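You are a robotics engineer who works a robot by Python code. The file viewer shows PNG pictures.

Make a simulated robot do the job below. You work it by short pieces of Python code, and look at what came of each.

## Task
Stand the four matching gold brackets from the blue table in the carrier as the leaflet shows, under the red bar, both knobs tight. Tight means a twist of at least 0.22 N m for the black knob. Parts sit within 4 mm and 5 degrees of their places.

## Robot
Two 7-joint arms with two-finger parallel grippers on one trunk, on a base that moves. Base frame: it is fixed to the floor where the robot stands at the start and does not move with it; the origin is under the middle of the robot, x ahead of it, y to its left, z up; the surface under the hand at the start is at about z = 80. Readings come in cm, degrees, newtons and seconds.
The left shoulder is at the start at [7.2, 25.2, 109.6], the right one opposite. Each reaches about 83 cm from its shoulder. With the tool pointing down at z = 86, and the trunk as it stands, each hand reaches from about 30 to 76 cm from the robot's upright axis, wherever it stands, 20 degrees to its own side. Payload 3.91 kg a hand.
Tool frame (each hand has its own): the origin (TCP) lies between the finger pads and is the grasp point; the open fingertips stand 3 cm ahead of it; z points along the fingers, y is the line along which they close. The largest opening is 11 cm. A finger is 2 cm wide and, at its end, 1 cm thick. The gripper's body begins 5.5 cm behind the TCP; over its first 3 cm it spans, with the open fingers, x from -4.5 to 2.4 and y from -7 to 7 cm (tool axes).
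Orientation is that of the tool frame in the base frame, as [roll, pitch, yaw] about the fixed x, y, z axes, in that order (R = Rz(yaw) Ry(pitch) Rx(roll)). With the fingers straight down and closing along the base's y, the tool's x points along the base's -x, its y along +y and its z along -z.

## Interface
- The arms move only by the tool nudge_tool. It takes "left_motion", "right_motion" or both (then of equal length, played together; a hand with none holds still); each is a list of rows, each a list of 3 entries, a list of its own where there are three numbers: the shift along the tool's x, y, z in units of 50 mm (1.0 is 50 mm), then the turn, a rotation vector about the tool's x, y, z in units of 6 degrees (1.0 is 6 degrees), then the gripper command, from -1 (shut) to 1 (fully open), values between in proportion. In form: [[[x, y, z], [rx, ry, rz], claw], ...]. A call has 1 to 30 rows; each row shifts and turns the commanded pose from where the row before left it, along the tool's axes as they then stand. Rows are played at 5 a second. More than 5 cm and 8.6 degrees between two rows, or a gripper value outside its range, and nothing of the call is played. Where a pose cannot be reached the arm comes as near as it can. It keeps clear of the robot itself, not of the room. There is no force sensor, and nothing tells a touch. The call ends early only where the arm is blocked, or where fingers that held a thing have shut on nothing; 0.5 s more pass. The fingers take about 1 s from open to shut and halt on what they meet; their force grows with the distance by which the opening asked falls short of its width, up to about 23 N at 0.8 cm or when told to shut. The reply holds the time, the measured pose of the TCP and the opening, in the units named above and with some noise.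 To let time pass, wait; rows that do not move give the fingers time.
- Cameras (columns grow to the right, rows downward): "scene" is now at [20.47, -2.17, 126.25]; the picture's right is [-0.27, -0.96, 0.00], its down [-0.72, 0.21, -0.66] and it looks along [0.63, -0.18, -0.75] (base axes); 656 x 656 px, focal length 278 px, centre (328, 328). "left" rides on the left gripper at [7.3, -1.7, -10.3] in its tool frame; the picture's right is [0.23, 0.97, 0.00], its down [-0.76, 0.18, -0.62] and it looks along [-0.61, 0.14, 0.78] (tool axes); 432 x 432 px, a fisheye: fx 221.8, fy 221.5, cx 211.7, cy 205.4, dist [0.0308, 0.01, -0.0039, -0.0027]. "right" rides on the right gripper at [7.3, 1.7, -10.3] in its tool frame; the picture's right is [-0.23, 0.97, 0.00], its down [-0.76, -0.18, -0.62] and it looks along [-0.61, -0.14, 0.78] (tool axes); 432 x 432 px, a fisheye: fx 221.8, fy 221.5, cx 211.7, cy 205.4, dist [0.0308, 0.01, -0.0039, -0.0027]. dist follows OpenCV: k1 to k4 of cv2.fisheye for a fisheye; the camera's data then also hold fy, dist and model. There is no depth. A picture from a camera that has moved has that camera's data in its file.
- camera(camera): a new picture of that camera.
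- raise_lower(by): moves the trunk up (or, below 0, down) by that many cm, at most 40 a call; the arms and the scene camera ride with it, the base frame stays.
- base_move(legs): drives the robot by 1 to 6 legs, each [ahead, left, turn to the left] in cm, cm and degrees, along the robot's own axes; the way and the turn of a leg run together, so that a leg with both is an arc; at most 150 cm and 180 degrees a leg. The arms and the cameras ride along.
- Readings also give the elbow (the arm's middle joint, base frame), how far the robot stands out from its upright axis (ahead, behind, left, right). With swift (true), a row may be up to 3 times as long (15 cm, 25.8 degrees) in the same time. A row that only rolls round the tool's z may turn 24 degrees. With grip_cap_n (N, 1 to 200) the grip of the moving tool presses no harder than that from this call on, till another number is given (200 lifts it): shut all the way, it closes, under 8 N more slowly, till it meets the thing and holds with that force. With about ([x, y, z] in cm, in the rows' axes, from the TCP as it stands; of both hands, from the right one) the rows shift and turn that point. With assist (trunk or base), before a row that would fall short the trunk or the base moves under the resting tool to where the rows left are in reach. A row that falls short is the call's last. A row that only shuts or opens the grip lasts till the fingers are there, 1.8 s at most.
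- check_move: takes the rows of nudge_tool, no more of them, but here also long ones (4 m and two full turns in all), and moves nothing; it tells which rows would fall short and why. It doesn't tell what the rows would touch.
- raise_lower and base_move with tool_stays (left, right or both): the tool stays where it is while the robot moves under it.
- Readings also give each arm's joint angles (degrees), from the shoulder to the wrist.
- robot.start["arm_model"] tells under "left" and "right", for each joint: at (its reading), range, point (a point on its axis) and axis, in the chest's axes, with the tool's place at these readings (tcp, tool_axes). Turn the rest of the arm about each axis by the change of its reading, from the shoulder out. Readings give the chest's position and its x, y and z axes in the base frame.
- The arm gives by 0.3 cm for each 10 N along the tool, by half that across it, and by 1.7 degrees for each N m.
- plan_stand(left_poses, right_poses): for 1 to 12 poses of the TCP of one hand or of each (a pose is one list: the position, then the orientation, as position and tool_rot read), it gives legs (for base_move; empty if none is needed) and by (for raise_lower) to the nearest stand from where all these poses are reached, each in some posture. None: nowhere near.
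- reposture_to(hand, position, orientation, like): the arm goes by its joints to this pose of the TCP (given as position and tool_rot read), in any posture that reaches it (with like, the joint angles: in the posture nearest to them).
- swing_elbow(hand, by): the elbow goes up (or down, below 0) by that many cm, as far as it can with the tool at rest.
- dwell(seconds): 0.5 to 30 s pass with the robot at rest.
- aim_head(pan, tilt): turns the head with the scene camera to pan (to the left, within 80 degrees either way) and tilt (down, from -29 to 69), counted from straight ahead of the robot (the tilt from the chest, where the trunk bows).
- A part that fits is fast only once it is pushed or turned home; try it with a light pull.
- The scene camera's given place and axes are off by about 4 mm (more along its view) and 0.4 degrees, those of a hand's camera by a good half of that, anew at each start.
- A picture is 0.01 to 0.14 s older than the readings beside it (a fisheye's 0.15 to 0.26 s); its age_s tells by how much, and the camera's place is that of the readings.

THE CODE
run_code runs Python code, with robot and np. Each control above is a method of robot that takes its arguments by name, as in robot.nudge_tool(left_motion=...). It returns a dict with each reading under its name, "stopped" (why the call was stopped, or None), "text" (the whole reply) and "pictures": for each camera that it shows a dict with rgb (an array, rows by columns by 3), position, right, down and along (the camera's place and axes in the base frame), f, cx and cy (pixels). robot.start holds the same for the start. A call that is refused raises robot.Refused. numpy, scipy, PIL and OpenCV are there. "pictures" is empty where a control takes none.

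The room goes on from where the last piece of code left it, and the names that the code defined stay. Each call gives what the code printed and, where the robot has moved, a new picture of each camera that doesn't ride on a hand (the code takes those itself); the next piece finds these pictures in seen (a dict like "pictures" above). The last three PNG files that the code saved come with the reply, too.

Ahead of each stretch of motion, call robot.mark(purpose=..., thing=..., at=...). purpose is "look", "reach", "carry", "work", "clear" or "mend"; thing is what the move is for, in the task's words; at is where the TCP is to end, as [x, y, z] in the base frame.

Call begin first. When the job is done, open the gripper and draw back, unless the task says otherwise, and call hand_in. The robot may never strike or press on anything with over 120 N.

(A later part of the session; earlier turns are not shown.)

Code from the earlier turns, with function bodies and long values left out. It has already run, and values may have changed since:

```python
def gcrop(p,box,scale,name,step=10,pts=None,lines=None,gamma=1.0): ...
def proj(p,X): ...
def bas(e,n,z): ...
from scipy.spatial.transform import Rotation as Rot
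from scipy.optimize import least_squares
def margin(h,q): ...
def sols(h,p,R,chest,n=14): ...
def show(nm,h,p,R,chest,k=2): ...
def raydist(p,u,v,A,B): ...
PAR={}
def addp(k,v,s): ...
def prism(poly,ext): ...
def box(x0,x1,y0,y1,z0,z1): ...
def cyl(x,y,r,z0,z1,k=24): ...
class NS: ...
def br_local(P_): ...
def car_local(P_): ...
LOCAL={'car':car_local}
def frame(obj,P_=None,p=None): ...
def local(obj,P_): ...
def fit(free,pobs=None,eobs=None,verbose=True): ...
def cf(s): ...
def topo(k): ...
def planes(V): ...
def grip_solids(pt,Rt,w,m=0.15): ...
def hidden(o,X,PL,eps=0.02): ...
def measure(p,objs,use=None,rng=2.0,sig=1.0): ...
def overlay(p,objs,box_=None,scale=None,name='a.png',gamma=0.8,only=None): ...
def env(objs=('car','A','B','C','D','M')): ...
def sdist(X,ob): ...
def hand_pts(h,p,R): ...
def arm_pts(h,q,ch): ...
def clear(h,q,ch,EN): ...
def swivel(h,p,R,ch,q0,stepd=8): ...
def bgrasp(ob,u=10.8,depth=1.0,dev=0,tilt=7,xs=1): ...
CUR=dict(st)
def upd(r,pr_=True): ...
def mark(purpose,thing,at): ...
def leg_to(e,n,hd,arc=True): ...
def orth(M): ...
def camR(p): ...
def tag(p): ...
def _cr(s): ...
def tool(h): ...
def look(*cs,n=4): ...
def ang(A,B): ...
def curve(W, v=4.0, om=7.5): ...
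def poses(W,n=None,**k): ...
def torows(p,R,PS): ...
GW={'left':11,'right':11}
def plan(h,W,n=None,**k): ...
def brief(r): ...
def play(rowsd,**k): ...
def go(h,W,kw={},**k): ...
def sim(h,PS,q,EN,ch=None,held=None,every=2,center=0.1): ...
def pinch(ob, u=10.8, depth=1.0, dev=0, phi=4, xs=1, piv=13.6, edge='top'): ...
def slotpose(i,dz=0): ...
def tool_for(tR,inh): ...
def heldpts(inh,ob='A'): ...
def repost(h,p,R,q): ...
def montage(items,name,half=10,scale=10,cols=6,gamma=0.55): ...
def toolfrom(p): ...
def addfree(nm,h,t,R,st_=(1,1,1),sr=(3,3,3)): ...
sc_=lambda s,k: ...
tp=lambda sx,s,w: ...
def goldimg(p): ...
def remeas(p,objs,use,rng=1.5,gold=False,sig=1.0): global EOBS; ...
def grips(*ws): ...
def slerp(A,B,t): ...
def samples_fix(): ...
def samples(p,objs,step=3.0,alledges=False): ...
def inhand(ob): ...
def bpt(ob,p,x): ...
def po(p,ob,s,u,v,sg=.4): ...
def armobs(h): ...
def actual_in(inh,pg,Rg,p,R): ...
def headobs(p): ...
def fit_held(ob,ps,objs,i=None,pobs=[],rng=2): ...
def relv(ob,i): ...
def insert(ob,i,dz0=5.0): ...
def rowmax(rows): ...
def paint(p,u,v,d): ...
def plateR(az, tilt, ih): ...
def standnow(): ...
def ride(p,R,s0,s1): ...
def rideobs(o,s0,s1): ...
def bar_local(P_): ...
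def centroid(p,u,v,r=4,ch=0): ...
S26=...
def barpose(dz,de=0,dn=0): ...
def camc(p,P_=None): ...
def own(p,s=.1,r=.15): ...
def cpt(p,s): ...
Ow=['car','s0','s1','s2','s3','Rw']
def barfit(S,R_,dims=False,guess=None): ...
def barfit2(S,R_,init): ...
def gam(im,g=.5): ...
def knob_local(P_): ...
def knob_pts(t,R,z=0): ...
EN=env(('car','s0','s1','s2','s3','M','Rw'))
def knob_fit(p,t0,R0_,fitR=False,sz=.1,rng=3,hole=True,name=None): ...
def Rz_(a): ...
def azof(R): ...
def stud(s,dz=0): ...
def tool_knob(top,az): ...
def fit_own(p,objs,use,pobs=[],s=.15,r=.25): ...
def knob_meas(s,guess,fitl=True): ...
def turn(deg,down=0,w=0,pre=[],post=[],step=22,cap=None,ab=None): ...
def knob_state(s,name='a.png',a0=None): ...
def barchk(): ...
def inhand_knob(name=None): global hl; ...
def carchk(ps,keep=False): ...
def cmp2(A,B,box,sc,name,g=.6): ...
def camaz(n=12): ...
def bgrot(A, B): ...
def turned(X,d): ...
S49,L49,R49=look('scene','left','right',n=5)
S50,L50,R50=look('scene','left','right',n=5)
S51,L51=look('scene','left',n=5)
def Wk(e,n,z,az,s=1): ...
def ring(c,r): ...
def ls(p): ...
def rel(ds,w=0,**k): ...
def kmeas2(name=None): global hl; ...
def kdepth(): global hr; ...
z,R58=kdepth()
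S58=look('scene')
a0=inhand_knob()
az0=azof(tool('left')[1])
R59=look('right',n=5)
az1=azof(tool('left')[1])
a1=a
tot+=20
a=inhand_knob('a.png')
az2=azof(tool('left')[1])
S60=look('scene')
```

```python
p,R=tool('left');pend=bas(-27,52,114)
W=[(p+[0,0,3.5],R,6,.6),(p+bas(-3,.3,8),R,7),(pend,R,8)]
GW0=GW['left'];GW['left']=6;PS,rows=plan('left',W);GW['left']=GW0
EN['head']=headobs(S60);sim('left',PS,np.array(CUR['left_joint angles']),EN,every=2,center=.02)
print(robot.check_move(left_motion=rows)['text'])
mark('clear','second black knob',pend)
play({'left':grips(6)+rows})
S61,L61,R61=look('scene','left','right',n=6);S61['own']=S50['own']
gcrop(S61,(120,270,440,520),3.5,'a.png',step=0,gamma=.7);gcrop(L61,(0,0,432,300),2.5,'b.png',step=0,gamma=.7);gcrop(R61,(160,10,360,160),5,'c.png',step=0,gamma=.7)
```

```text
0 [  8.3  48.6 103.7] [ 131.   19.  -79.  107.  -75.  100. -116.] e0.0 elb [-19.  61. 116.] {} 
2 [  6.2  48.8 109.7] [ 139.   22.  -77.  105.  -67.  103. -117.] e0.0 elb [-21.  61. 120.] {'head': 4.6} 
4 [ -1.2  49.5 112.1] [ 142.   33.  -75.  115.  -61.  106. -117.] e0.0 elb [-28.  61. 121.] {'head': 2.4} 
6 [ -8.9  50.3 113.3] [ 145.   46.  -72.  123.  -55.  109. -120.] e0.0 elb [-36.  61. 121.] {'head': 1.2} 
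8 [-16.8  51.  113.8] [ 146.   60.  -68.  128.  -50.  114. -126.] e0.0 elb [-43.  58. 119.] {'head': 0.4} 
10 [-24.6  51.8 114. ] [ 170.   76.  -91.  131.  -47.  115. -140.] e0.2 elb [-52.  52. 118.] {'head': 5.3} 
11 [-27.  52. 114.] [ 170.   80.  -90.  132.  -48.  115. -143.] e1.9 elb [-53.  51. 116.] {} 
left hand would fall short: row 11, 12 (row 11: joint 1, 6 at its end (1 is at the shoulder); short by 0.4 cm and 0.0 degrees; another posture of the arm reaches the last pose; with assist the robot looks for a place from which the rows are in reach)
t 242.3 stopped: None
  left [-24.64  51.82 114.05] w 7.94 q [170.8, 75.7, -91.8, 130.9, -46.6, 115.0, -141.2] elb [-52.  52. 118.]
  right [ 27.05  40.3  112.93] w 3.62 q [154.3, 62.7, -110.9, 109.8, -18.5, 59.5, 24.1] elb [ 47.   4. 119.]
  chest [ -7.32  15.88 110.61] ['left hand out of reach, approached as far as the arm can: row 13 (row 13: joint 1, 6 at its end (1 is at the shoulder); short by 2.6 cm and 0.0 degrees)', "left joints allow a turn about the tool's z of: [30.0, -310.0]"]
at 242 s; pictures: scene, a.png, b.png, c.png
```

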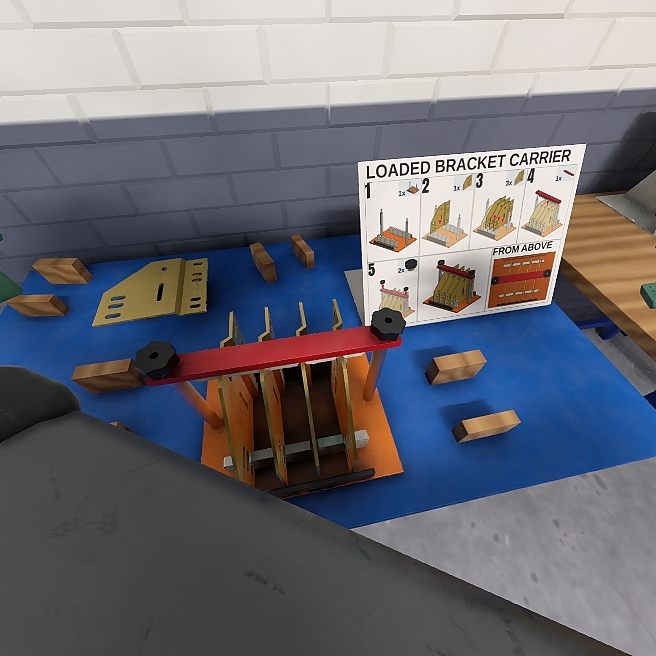

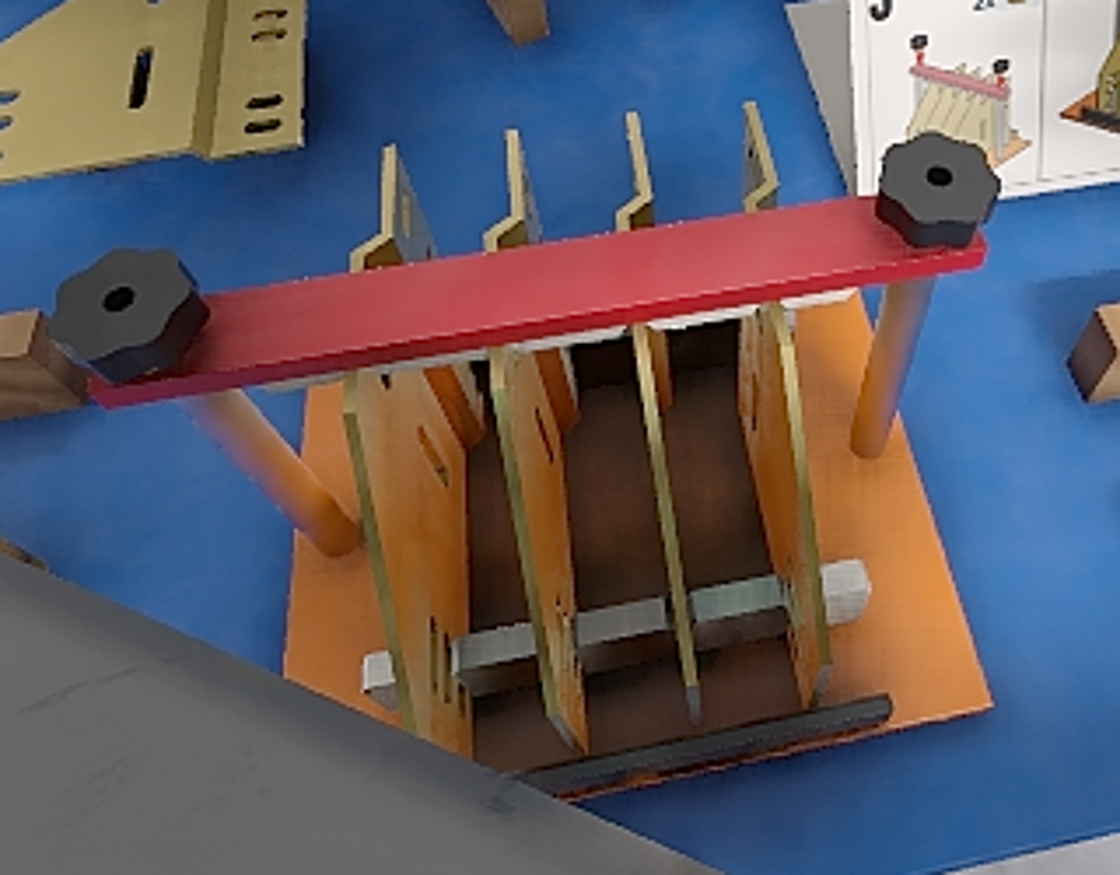

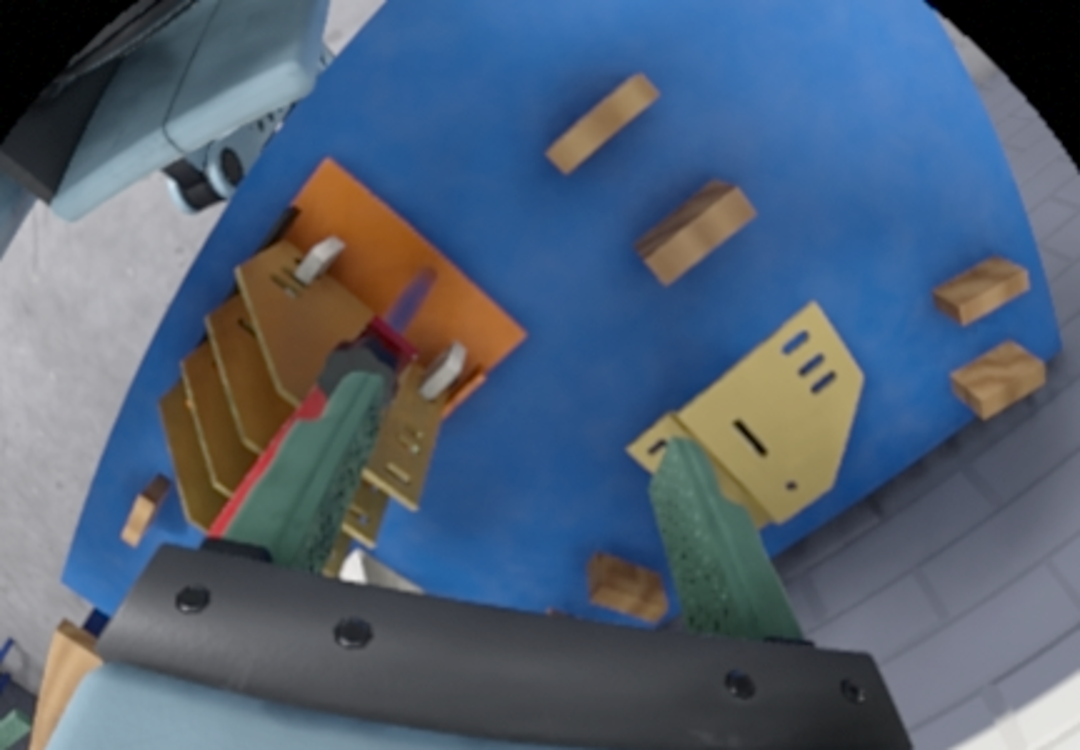

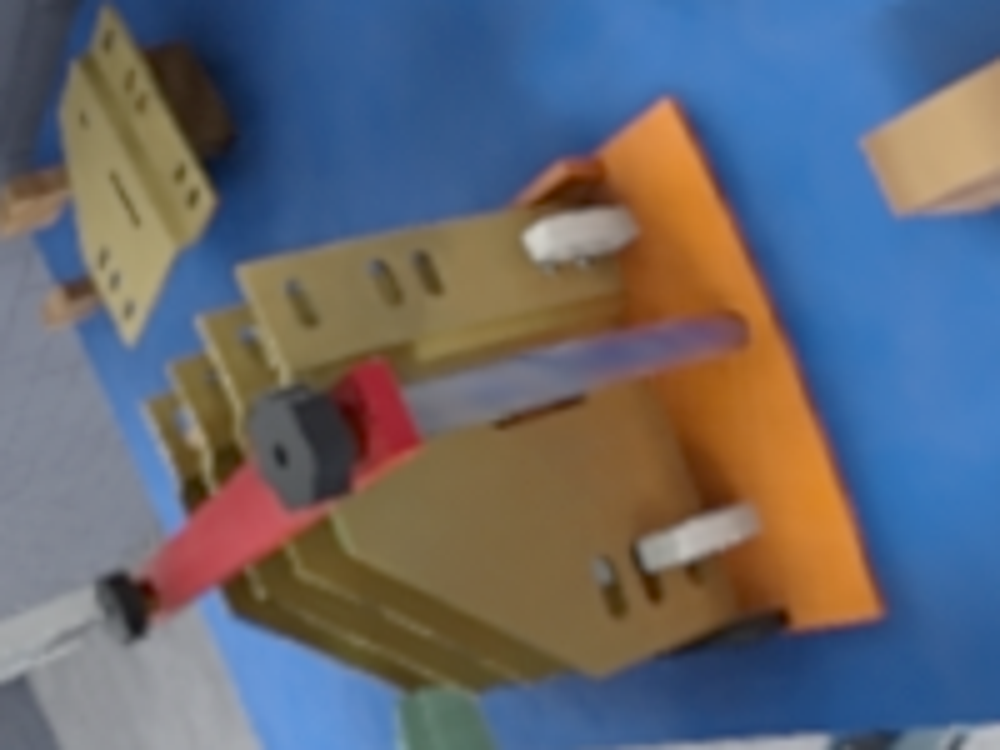

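```python
carchk([S61])
for s in(-1,1):
    h=centroid(S61,*proj(camc(S61),stud(s,2.52-1.6))[0],7,1);z=least_squares(lambda z:proj(camc(S61),stud(s,2.52+z[0]))[0]-h,[-1.]);print('knob',s,z.x,z.fun)
for p in(L61,R61): fit_own(p,Ow,['car'])
tc,Rc=frame('car')
for i in range(4):
    nm=f'f{i}';LOCAL[nm]=(lambda P_,i=i:local(f's{i}',P_));addfree(nm,None,*frame(f's{i}'),st_=(.3,.3,.3),sr=(2,2,2))
ob=['car','Rw']+[f'f{i}' for i in range(4)]
try:
    for it in range(3): fit([f'f{i}.' for i in range(4)],pobs=[],eobs=sum([measure(p,ob,use=ob[2:],rng=2.5 if it==0 else 1.5) for p in(S61,L61,R61)],[]),verbose=False)
    for i in range(4):
        t,R=frame(f'f{i}');t0,R0_=frame(f's{i}');c=np.vstack(local(f's{i}',PAR)).mean(0)
        print(i,'off',Rc.T@(t+R@c-t0-R0_@c),'deg',Rc.T@np.degrees(Rot.from_matrix(R@R0_.T).as_rotvec()))
except Exception as e: print('fit failed',repr(e))
overlay(S61,Ow+['M'],(80,240,440,520),3,'a.png');gcrop(S61,(352,138,592,332),5,'b.png',step=0);cmp2(S50,S61,(0,220,656,520),1,'c.png')
```

```text
carrier shift {'car.e': np.float64(-0.0), 'car.n': np.float64(0.0), 'car.psi': np.float64(-0.05), 'car.z': np.float64(0.0)}
knob -1 [-1.59] [-0.1   0.09]
knob 1 [-1.59] [0.04 0.01]
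o29.t0=-0.01(0.11) o29.r0=-0.04(0.16) o29.t1=-0.05(0.12) o29.r1=-0.00(0.16) o29.t2=-0.09(0.11) o29.r2=-0.01(0.20)
edge mad [('l', 'car', 92, 0.25)]
o30.t0=-0.02(0.11) o30.r0=0.24(0.15) o30.t1=0.17(0.11) o30.r1=-0.06(0.15) o30.t2=0.03(0.12) o30.r2=0.02(0.16)
edge mad [('r', 'car', 155, 0.27)]
0 off [-0.03 -0.05 -0.14] deg [-0.3   0.1   0.15]
1 off [-0.08  0.04  0.01] deg [-0.16 -0.04  0.04]
2 off [-0.01  0.13 -0.04] deg [-0.45  0.13 -0.06]
3 off [ 0.03 -0.32  0.1 ] deg [ 0.02  0.19 -0.17]
at 242 s; pictures: a.png, b.png, c.png
```

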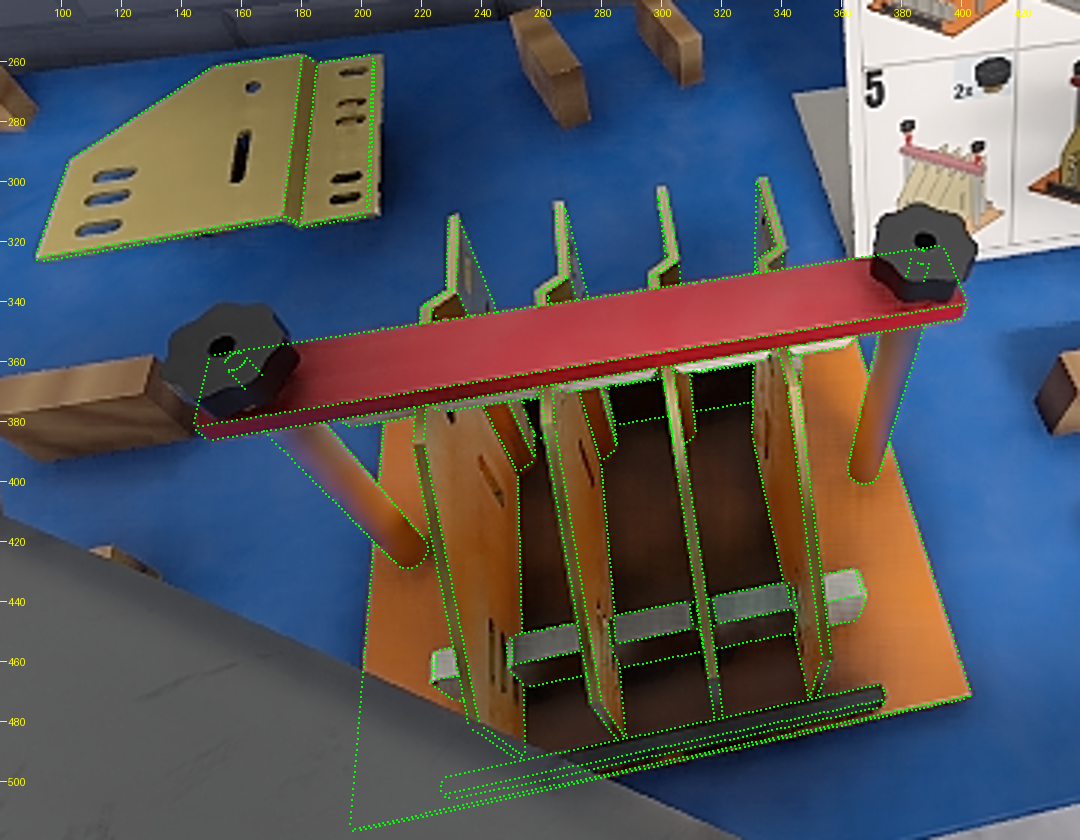

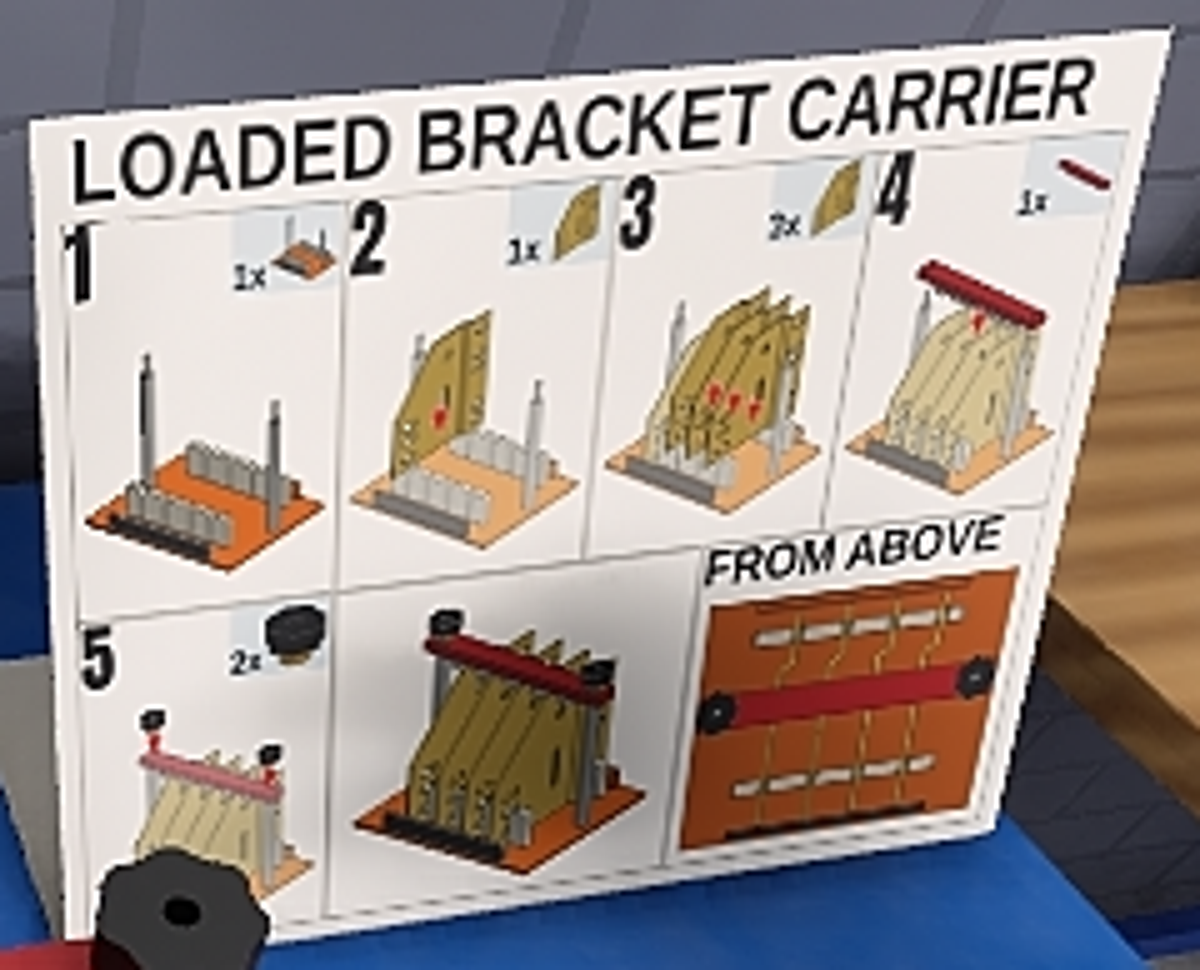

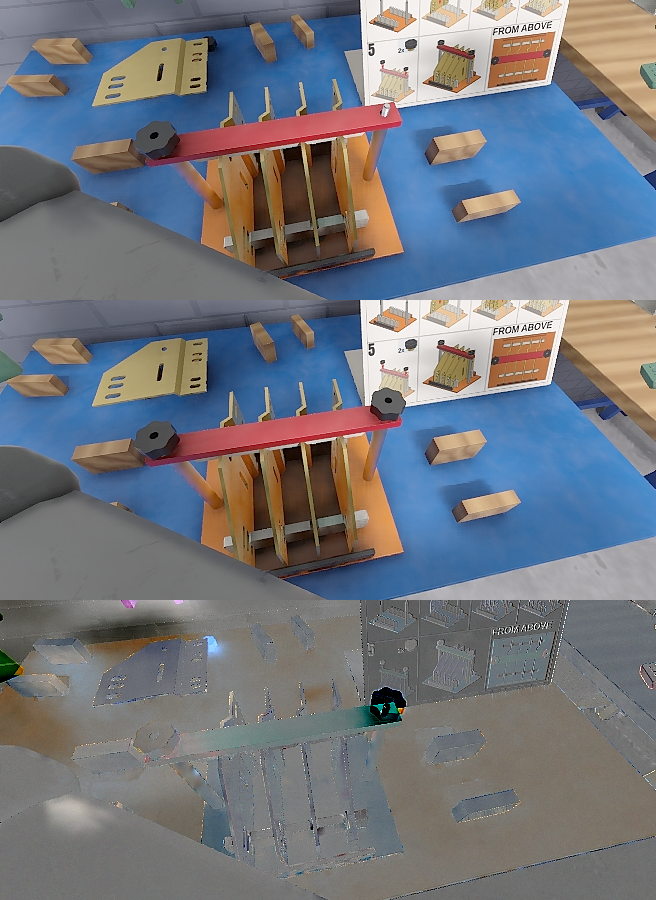

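```python
cv=local('car',PAR);print('stops',[(v[:,1].min().round(2),v[:,1].max().round(2)) for v in cv[:3]])
for i in range(4):
    for nm in(f's{i}',f'f{i}'):
        t,R=frame(nm);V=(np.vstack(local(f's{i}',PAR))@R.T+t-tc)@Rc;print(nm,V.min(0),V.max(0))
# scene pictures only (two stands), height fixed on the carrier's plate
S49['own']=S26['own']
for i in range(4): 
    for k in list(PAR):
        if k.startswith(f'f{i}.'): PAR[k]=0.
    LOCAL[f'g{i}']=LOCAL[f'f{i}'];addfree(f'g{i}',None,*frame(f's{i}'),st_=(.3,.3,.02),sr=(.5,.5,.5))
ob=['car','Rw']+[f'g{i}' for i in range(4)]
for ps in((S61,S49),(S61,S49,R49)):
    if len(ps)==3: fit_own(R49,Ow,['car'])
    for it in range(3): fit([f'g{i}.' for i in range(4)],pobs=[],eobs=sum([measure(p,ob,use=ob[2:],rng=2 if it==0 else 1.5) for p in ps],[]),verbose=False)
    for i in range(4):
        t,R=frame(f'g{i}');V=(np.vstack(local(f's{i}',PAR))@R.T+t-tc)@Rc;print(i,V.min(0),V.max(0))
overlay(S61,Ow,(215,285,350,350),9,'a.png');overlay(S49,Ow,(280,440,440,515),7,'b.png');overlay(R49,Ow,(200,30,385,175),6,'c.png')
```

```text
stops [(np.float64(-12.12), np.float64(9.25)), (np.float64(-11.81), np.float64(-11.16)), (np.float64(8.28), np.float64(9.05))]
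s0 [ -7.19 -10.77   0.08] [-5.78  8.18 16.55]
f0 [ -7.21 -10.87  -0.09] [-5.84  8.17 16.43]
s1 [ -2.49 -10.9    0.  ] [-1.12  8.01 16.45]
f1 [ -2.58 -10.89  -0.01] [-1.2   8.07 16.46]
s2 [  2.1 -10.9   0. ] [ 3.47  8.01 16.45]
f2 [  2.06 -10.84  -0.09] [ 3.49  8.21 16.44]
s3 [  6.69 -10.9    0.  ] [ 8.06  8.01 16.45]
f3 [  6.66 -11.22   0.09] [ 8.14  7.7  16.55]
0 [ -7.15 -10.98   0.05] [-5.78  8.   16.53]
1 [ -2.56 -11.02   0.  ] [-1.17  7.94 16.55]
2 [  2.06 -10.91   0.  ] [ 3.49  8.04 16.54]
3 [  6.7 -11.1   0. ] [ 8.15  7.87 16.57]
o31.t0=0.06(0.08) o31.r0=0.02(0.15) o31.t1=0.02(0.10) o31.r1=-0.12(0.13) o31.t2=-0.01(0.09) o31.r2=-0.04(0.15)
edge mad [('r', 'car', 173, 0.23)]
0 [ -7.17 -10.96  -0.06] [-5.79  8.11 16.49]
1 [ -2.56 -11.02   0.  ] [-1.17  7.95 16.57]
2 [  2.06 -10.96   0.  ] [ 3.49  8.01 16.58]
3 [  6.69 -11.22   0.  ] [ 8.13  7.76 16.6 ]
at 242 s; pictures: a.png, b.png, c.png
```

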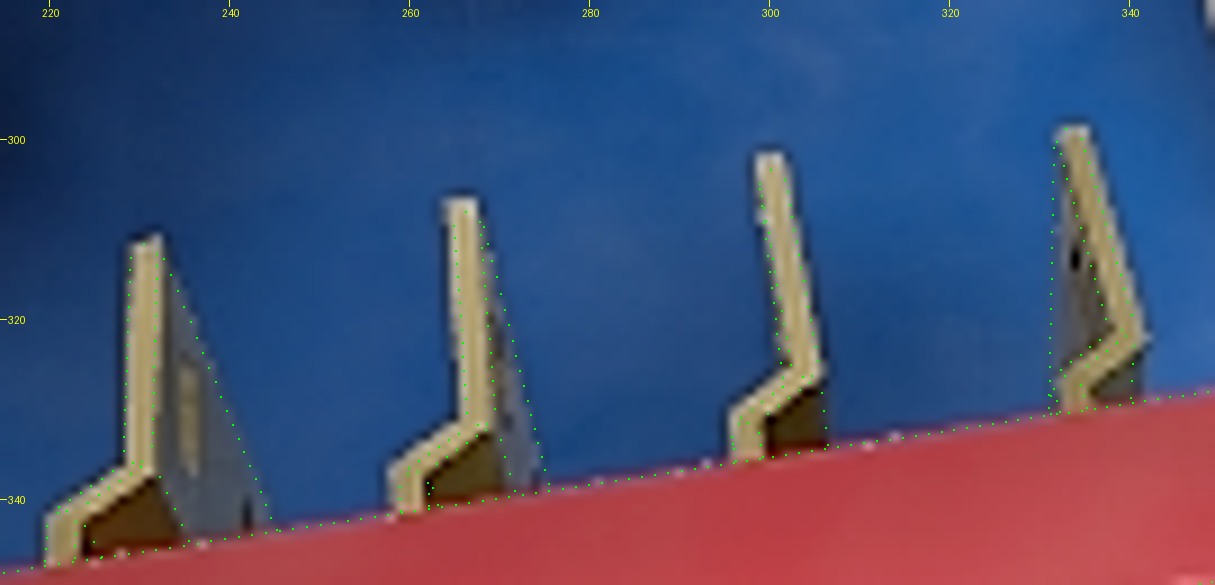

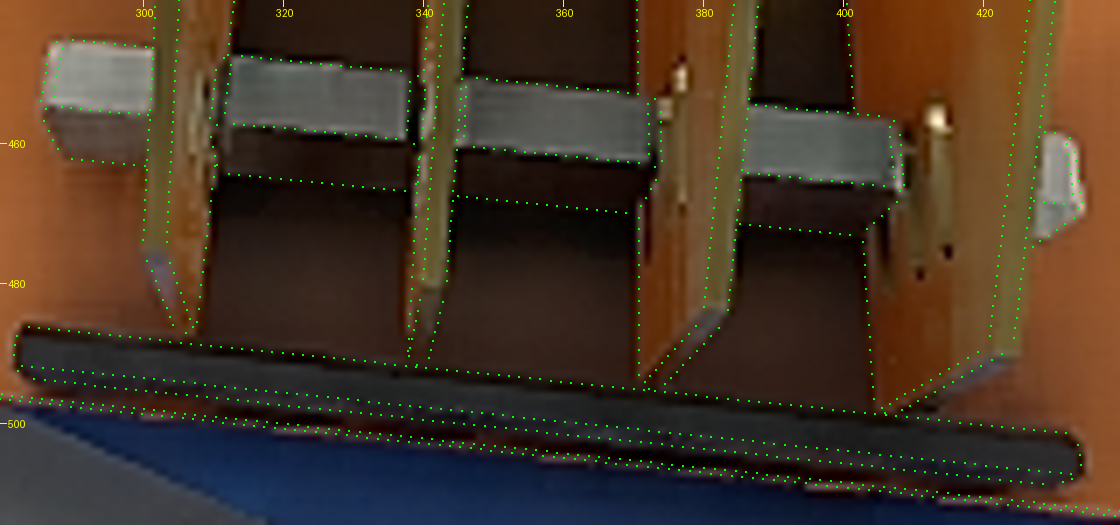

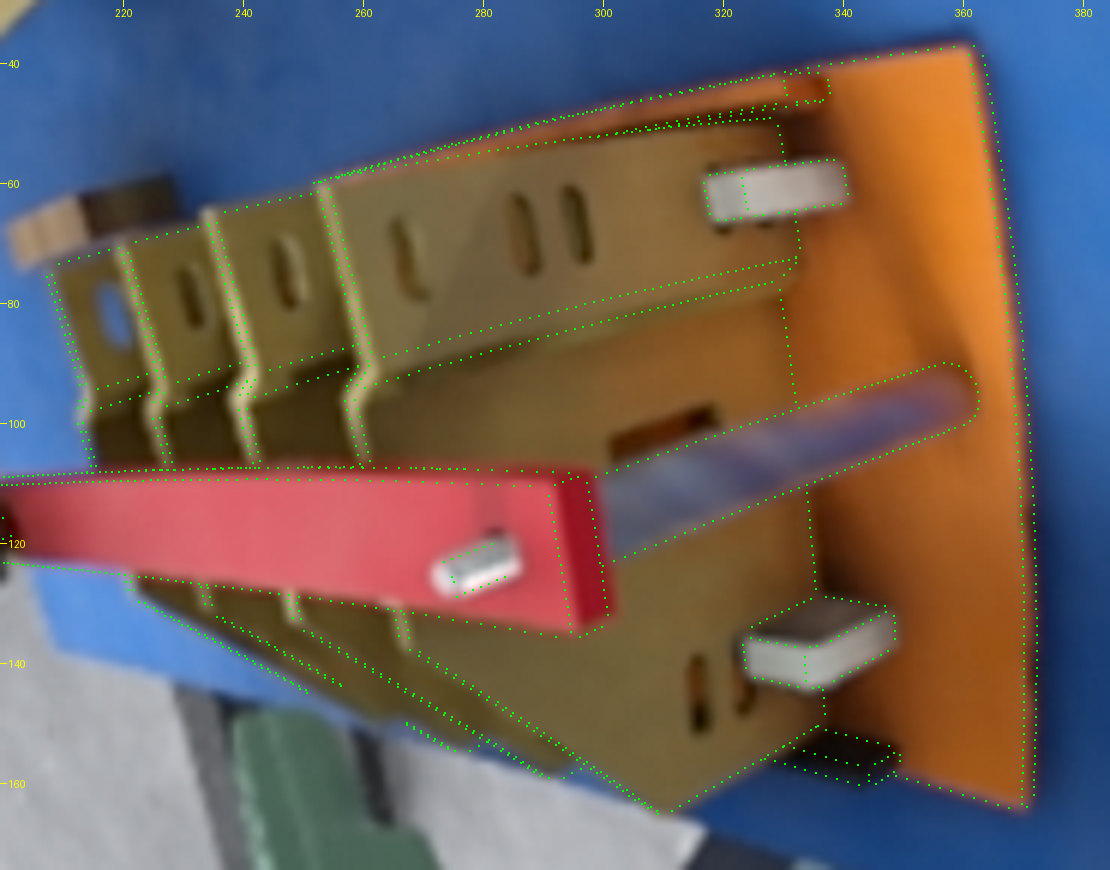

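Request:
hand_in()

```text
Handed in.
```

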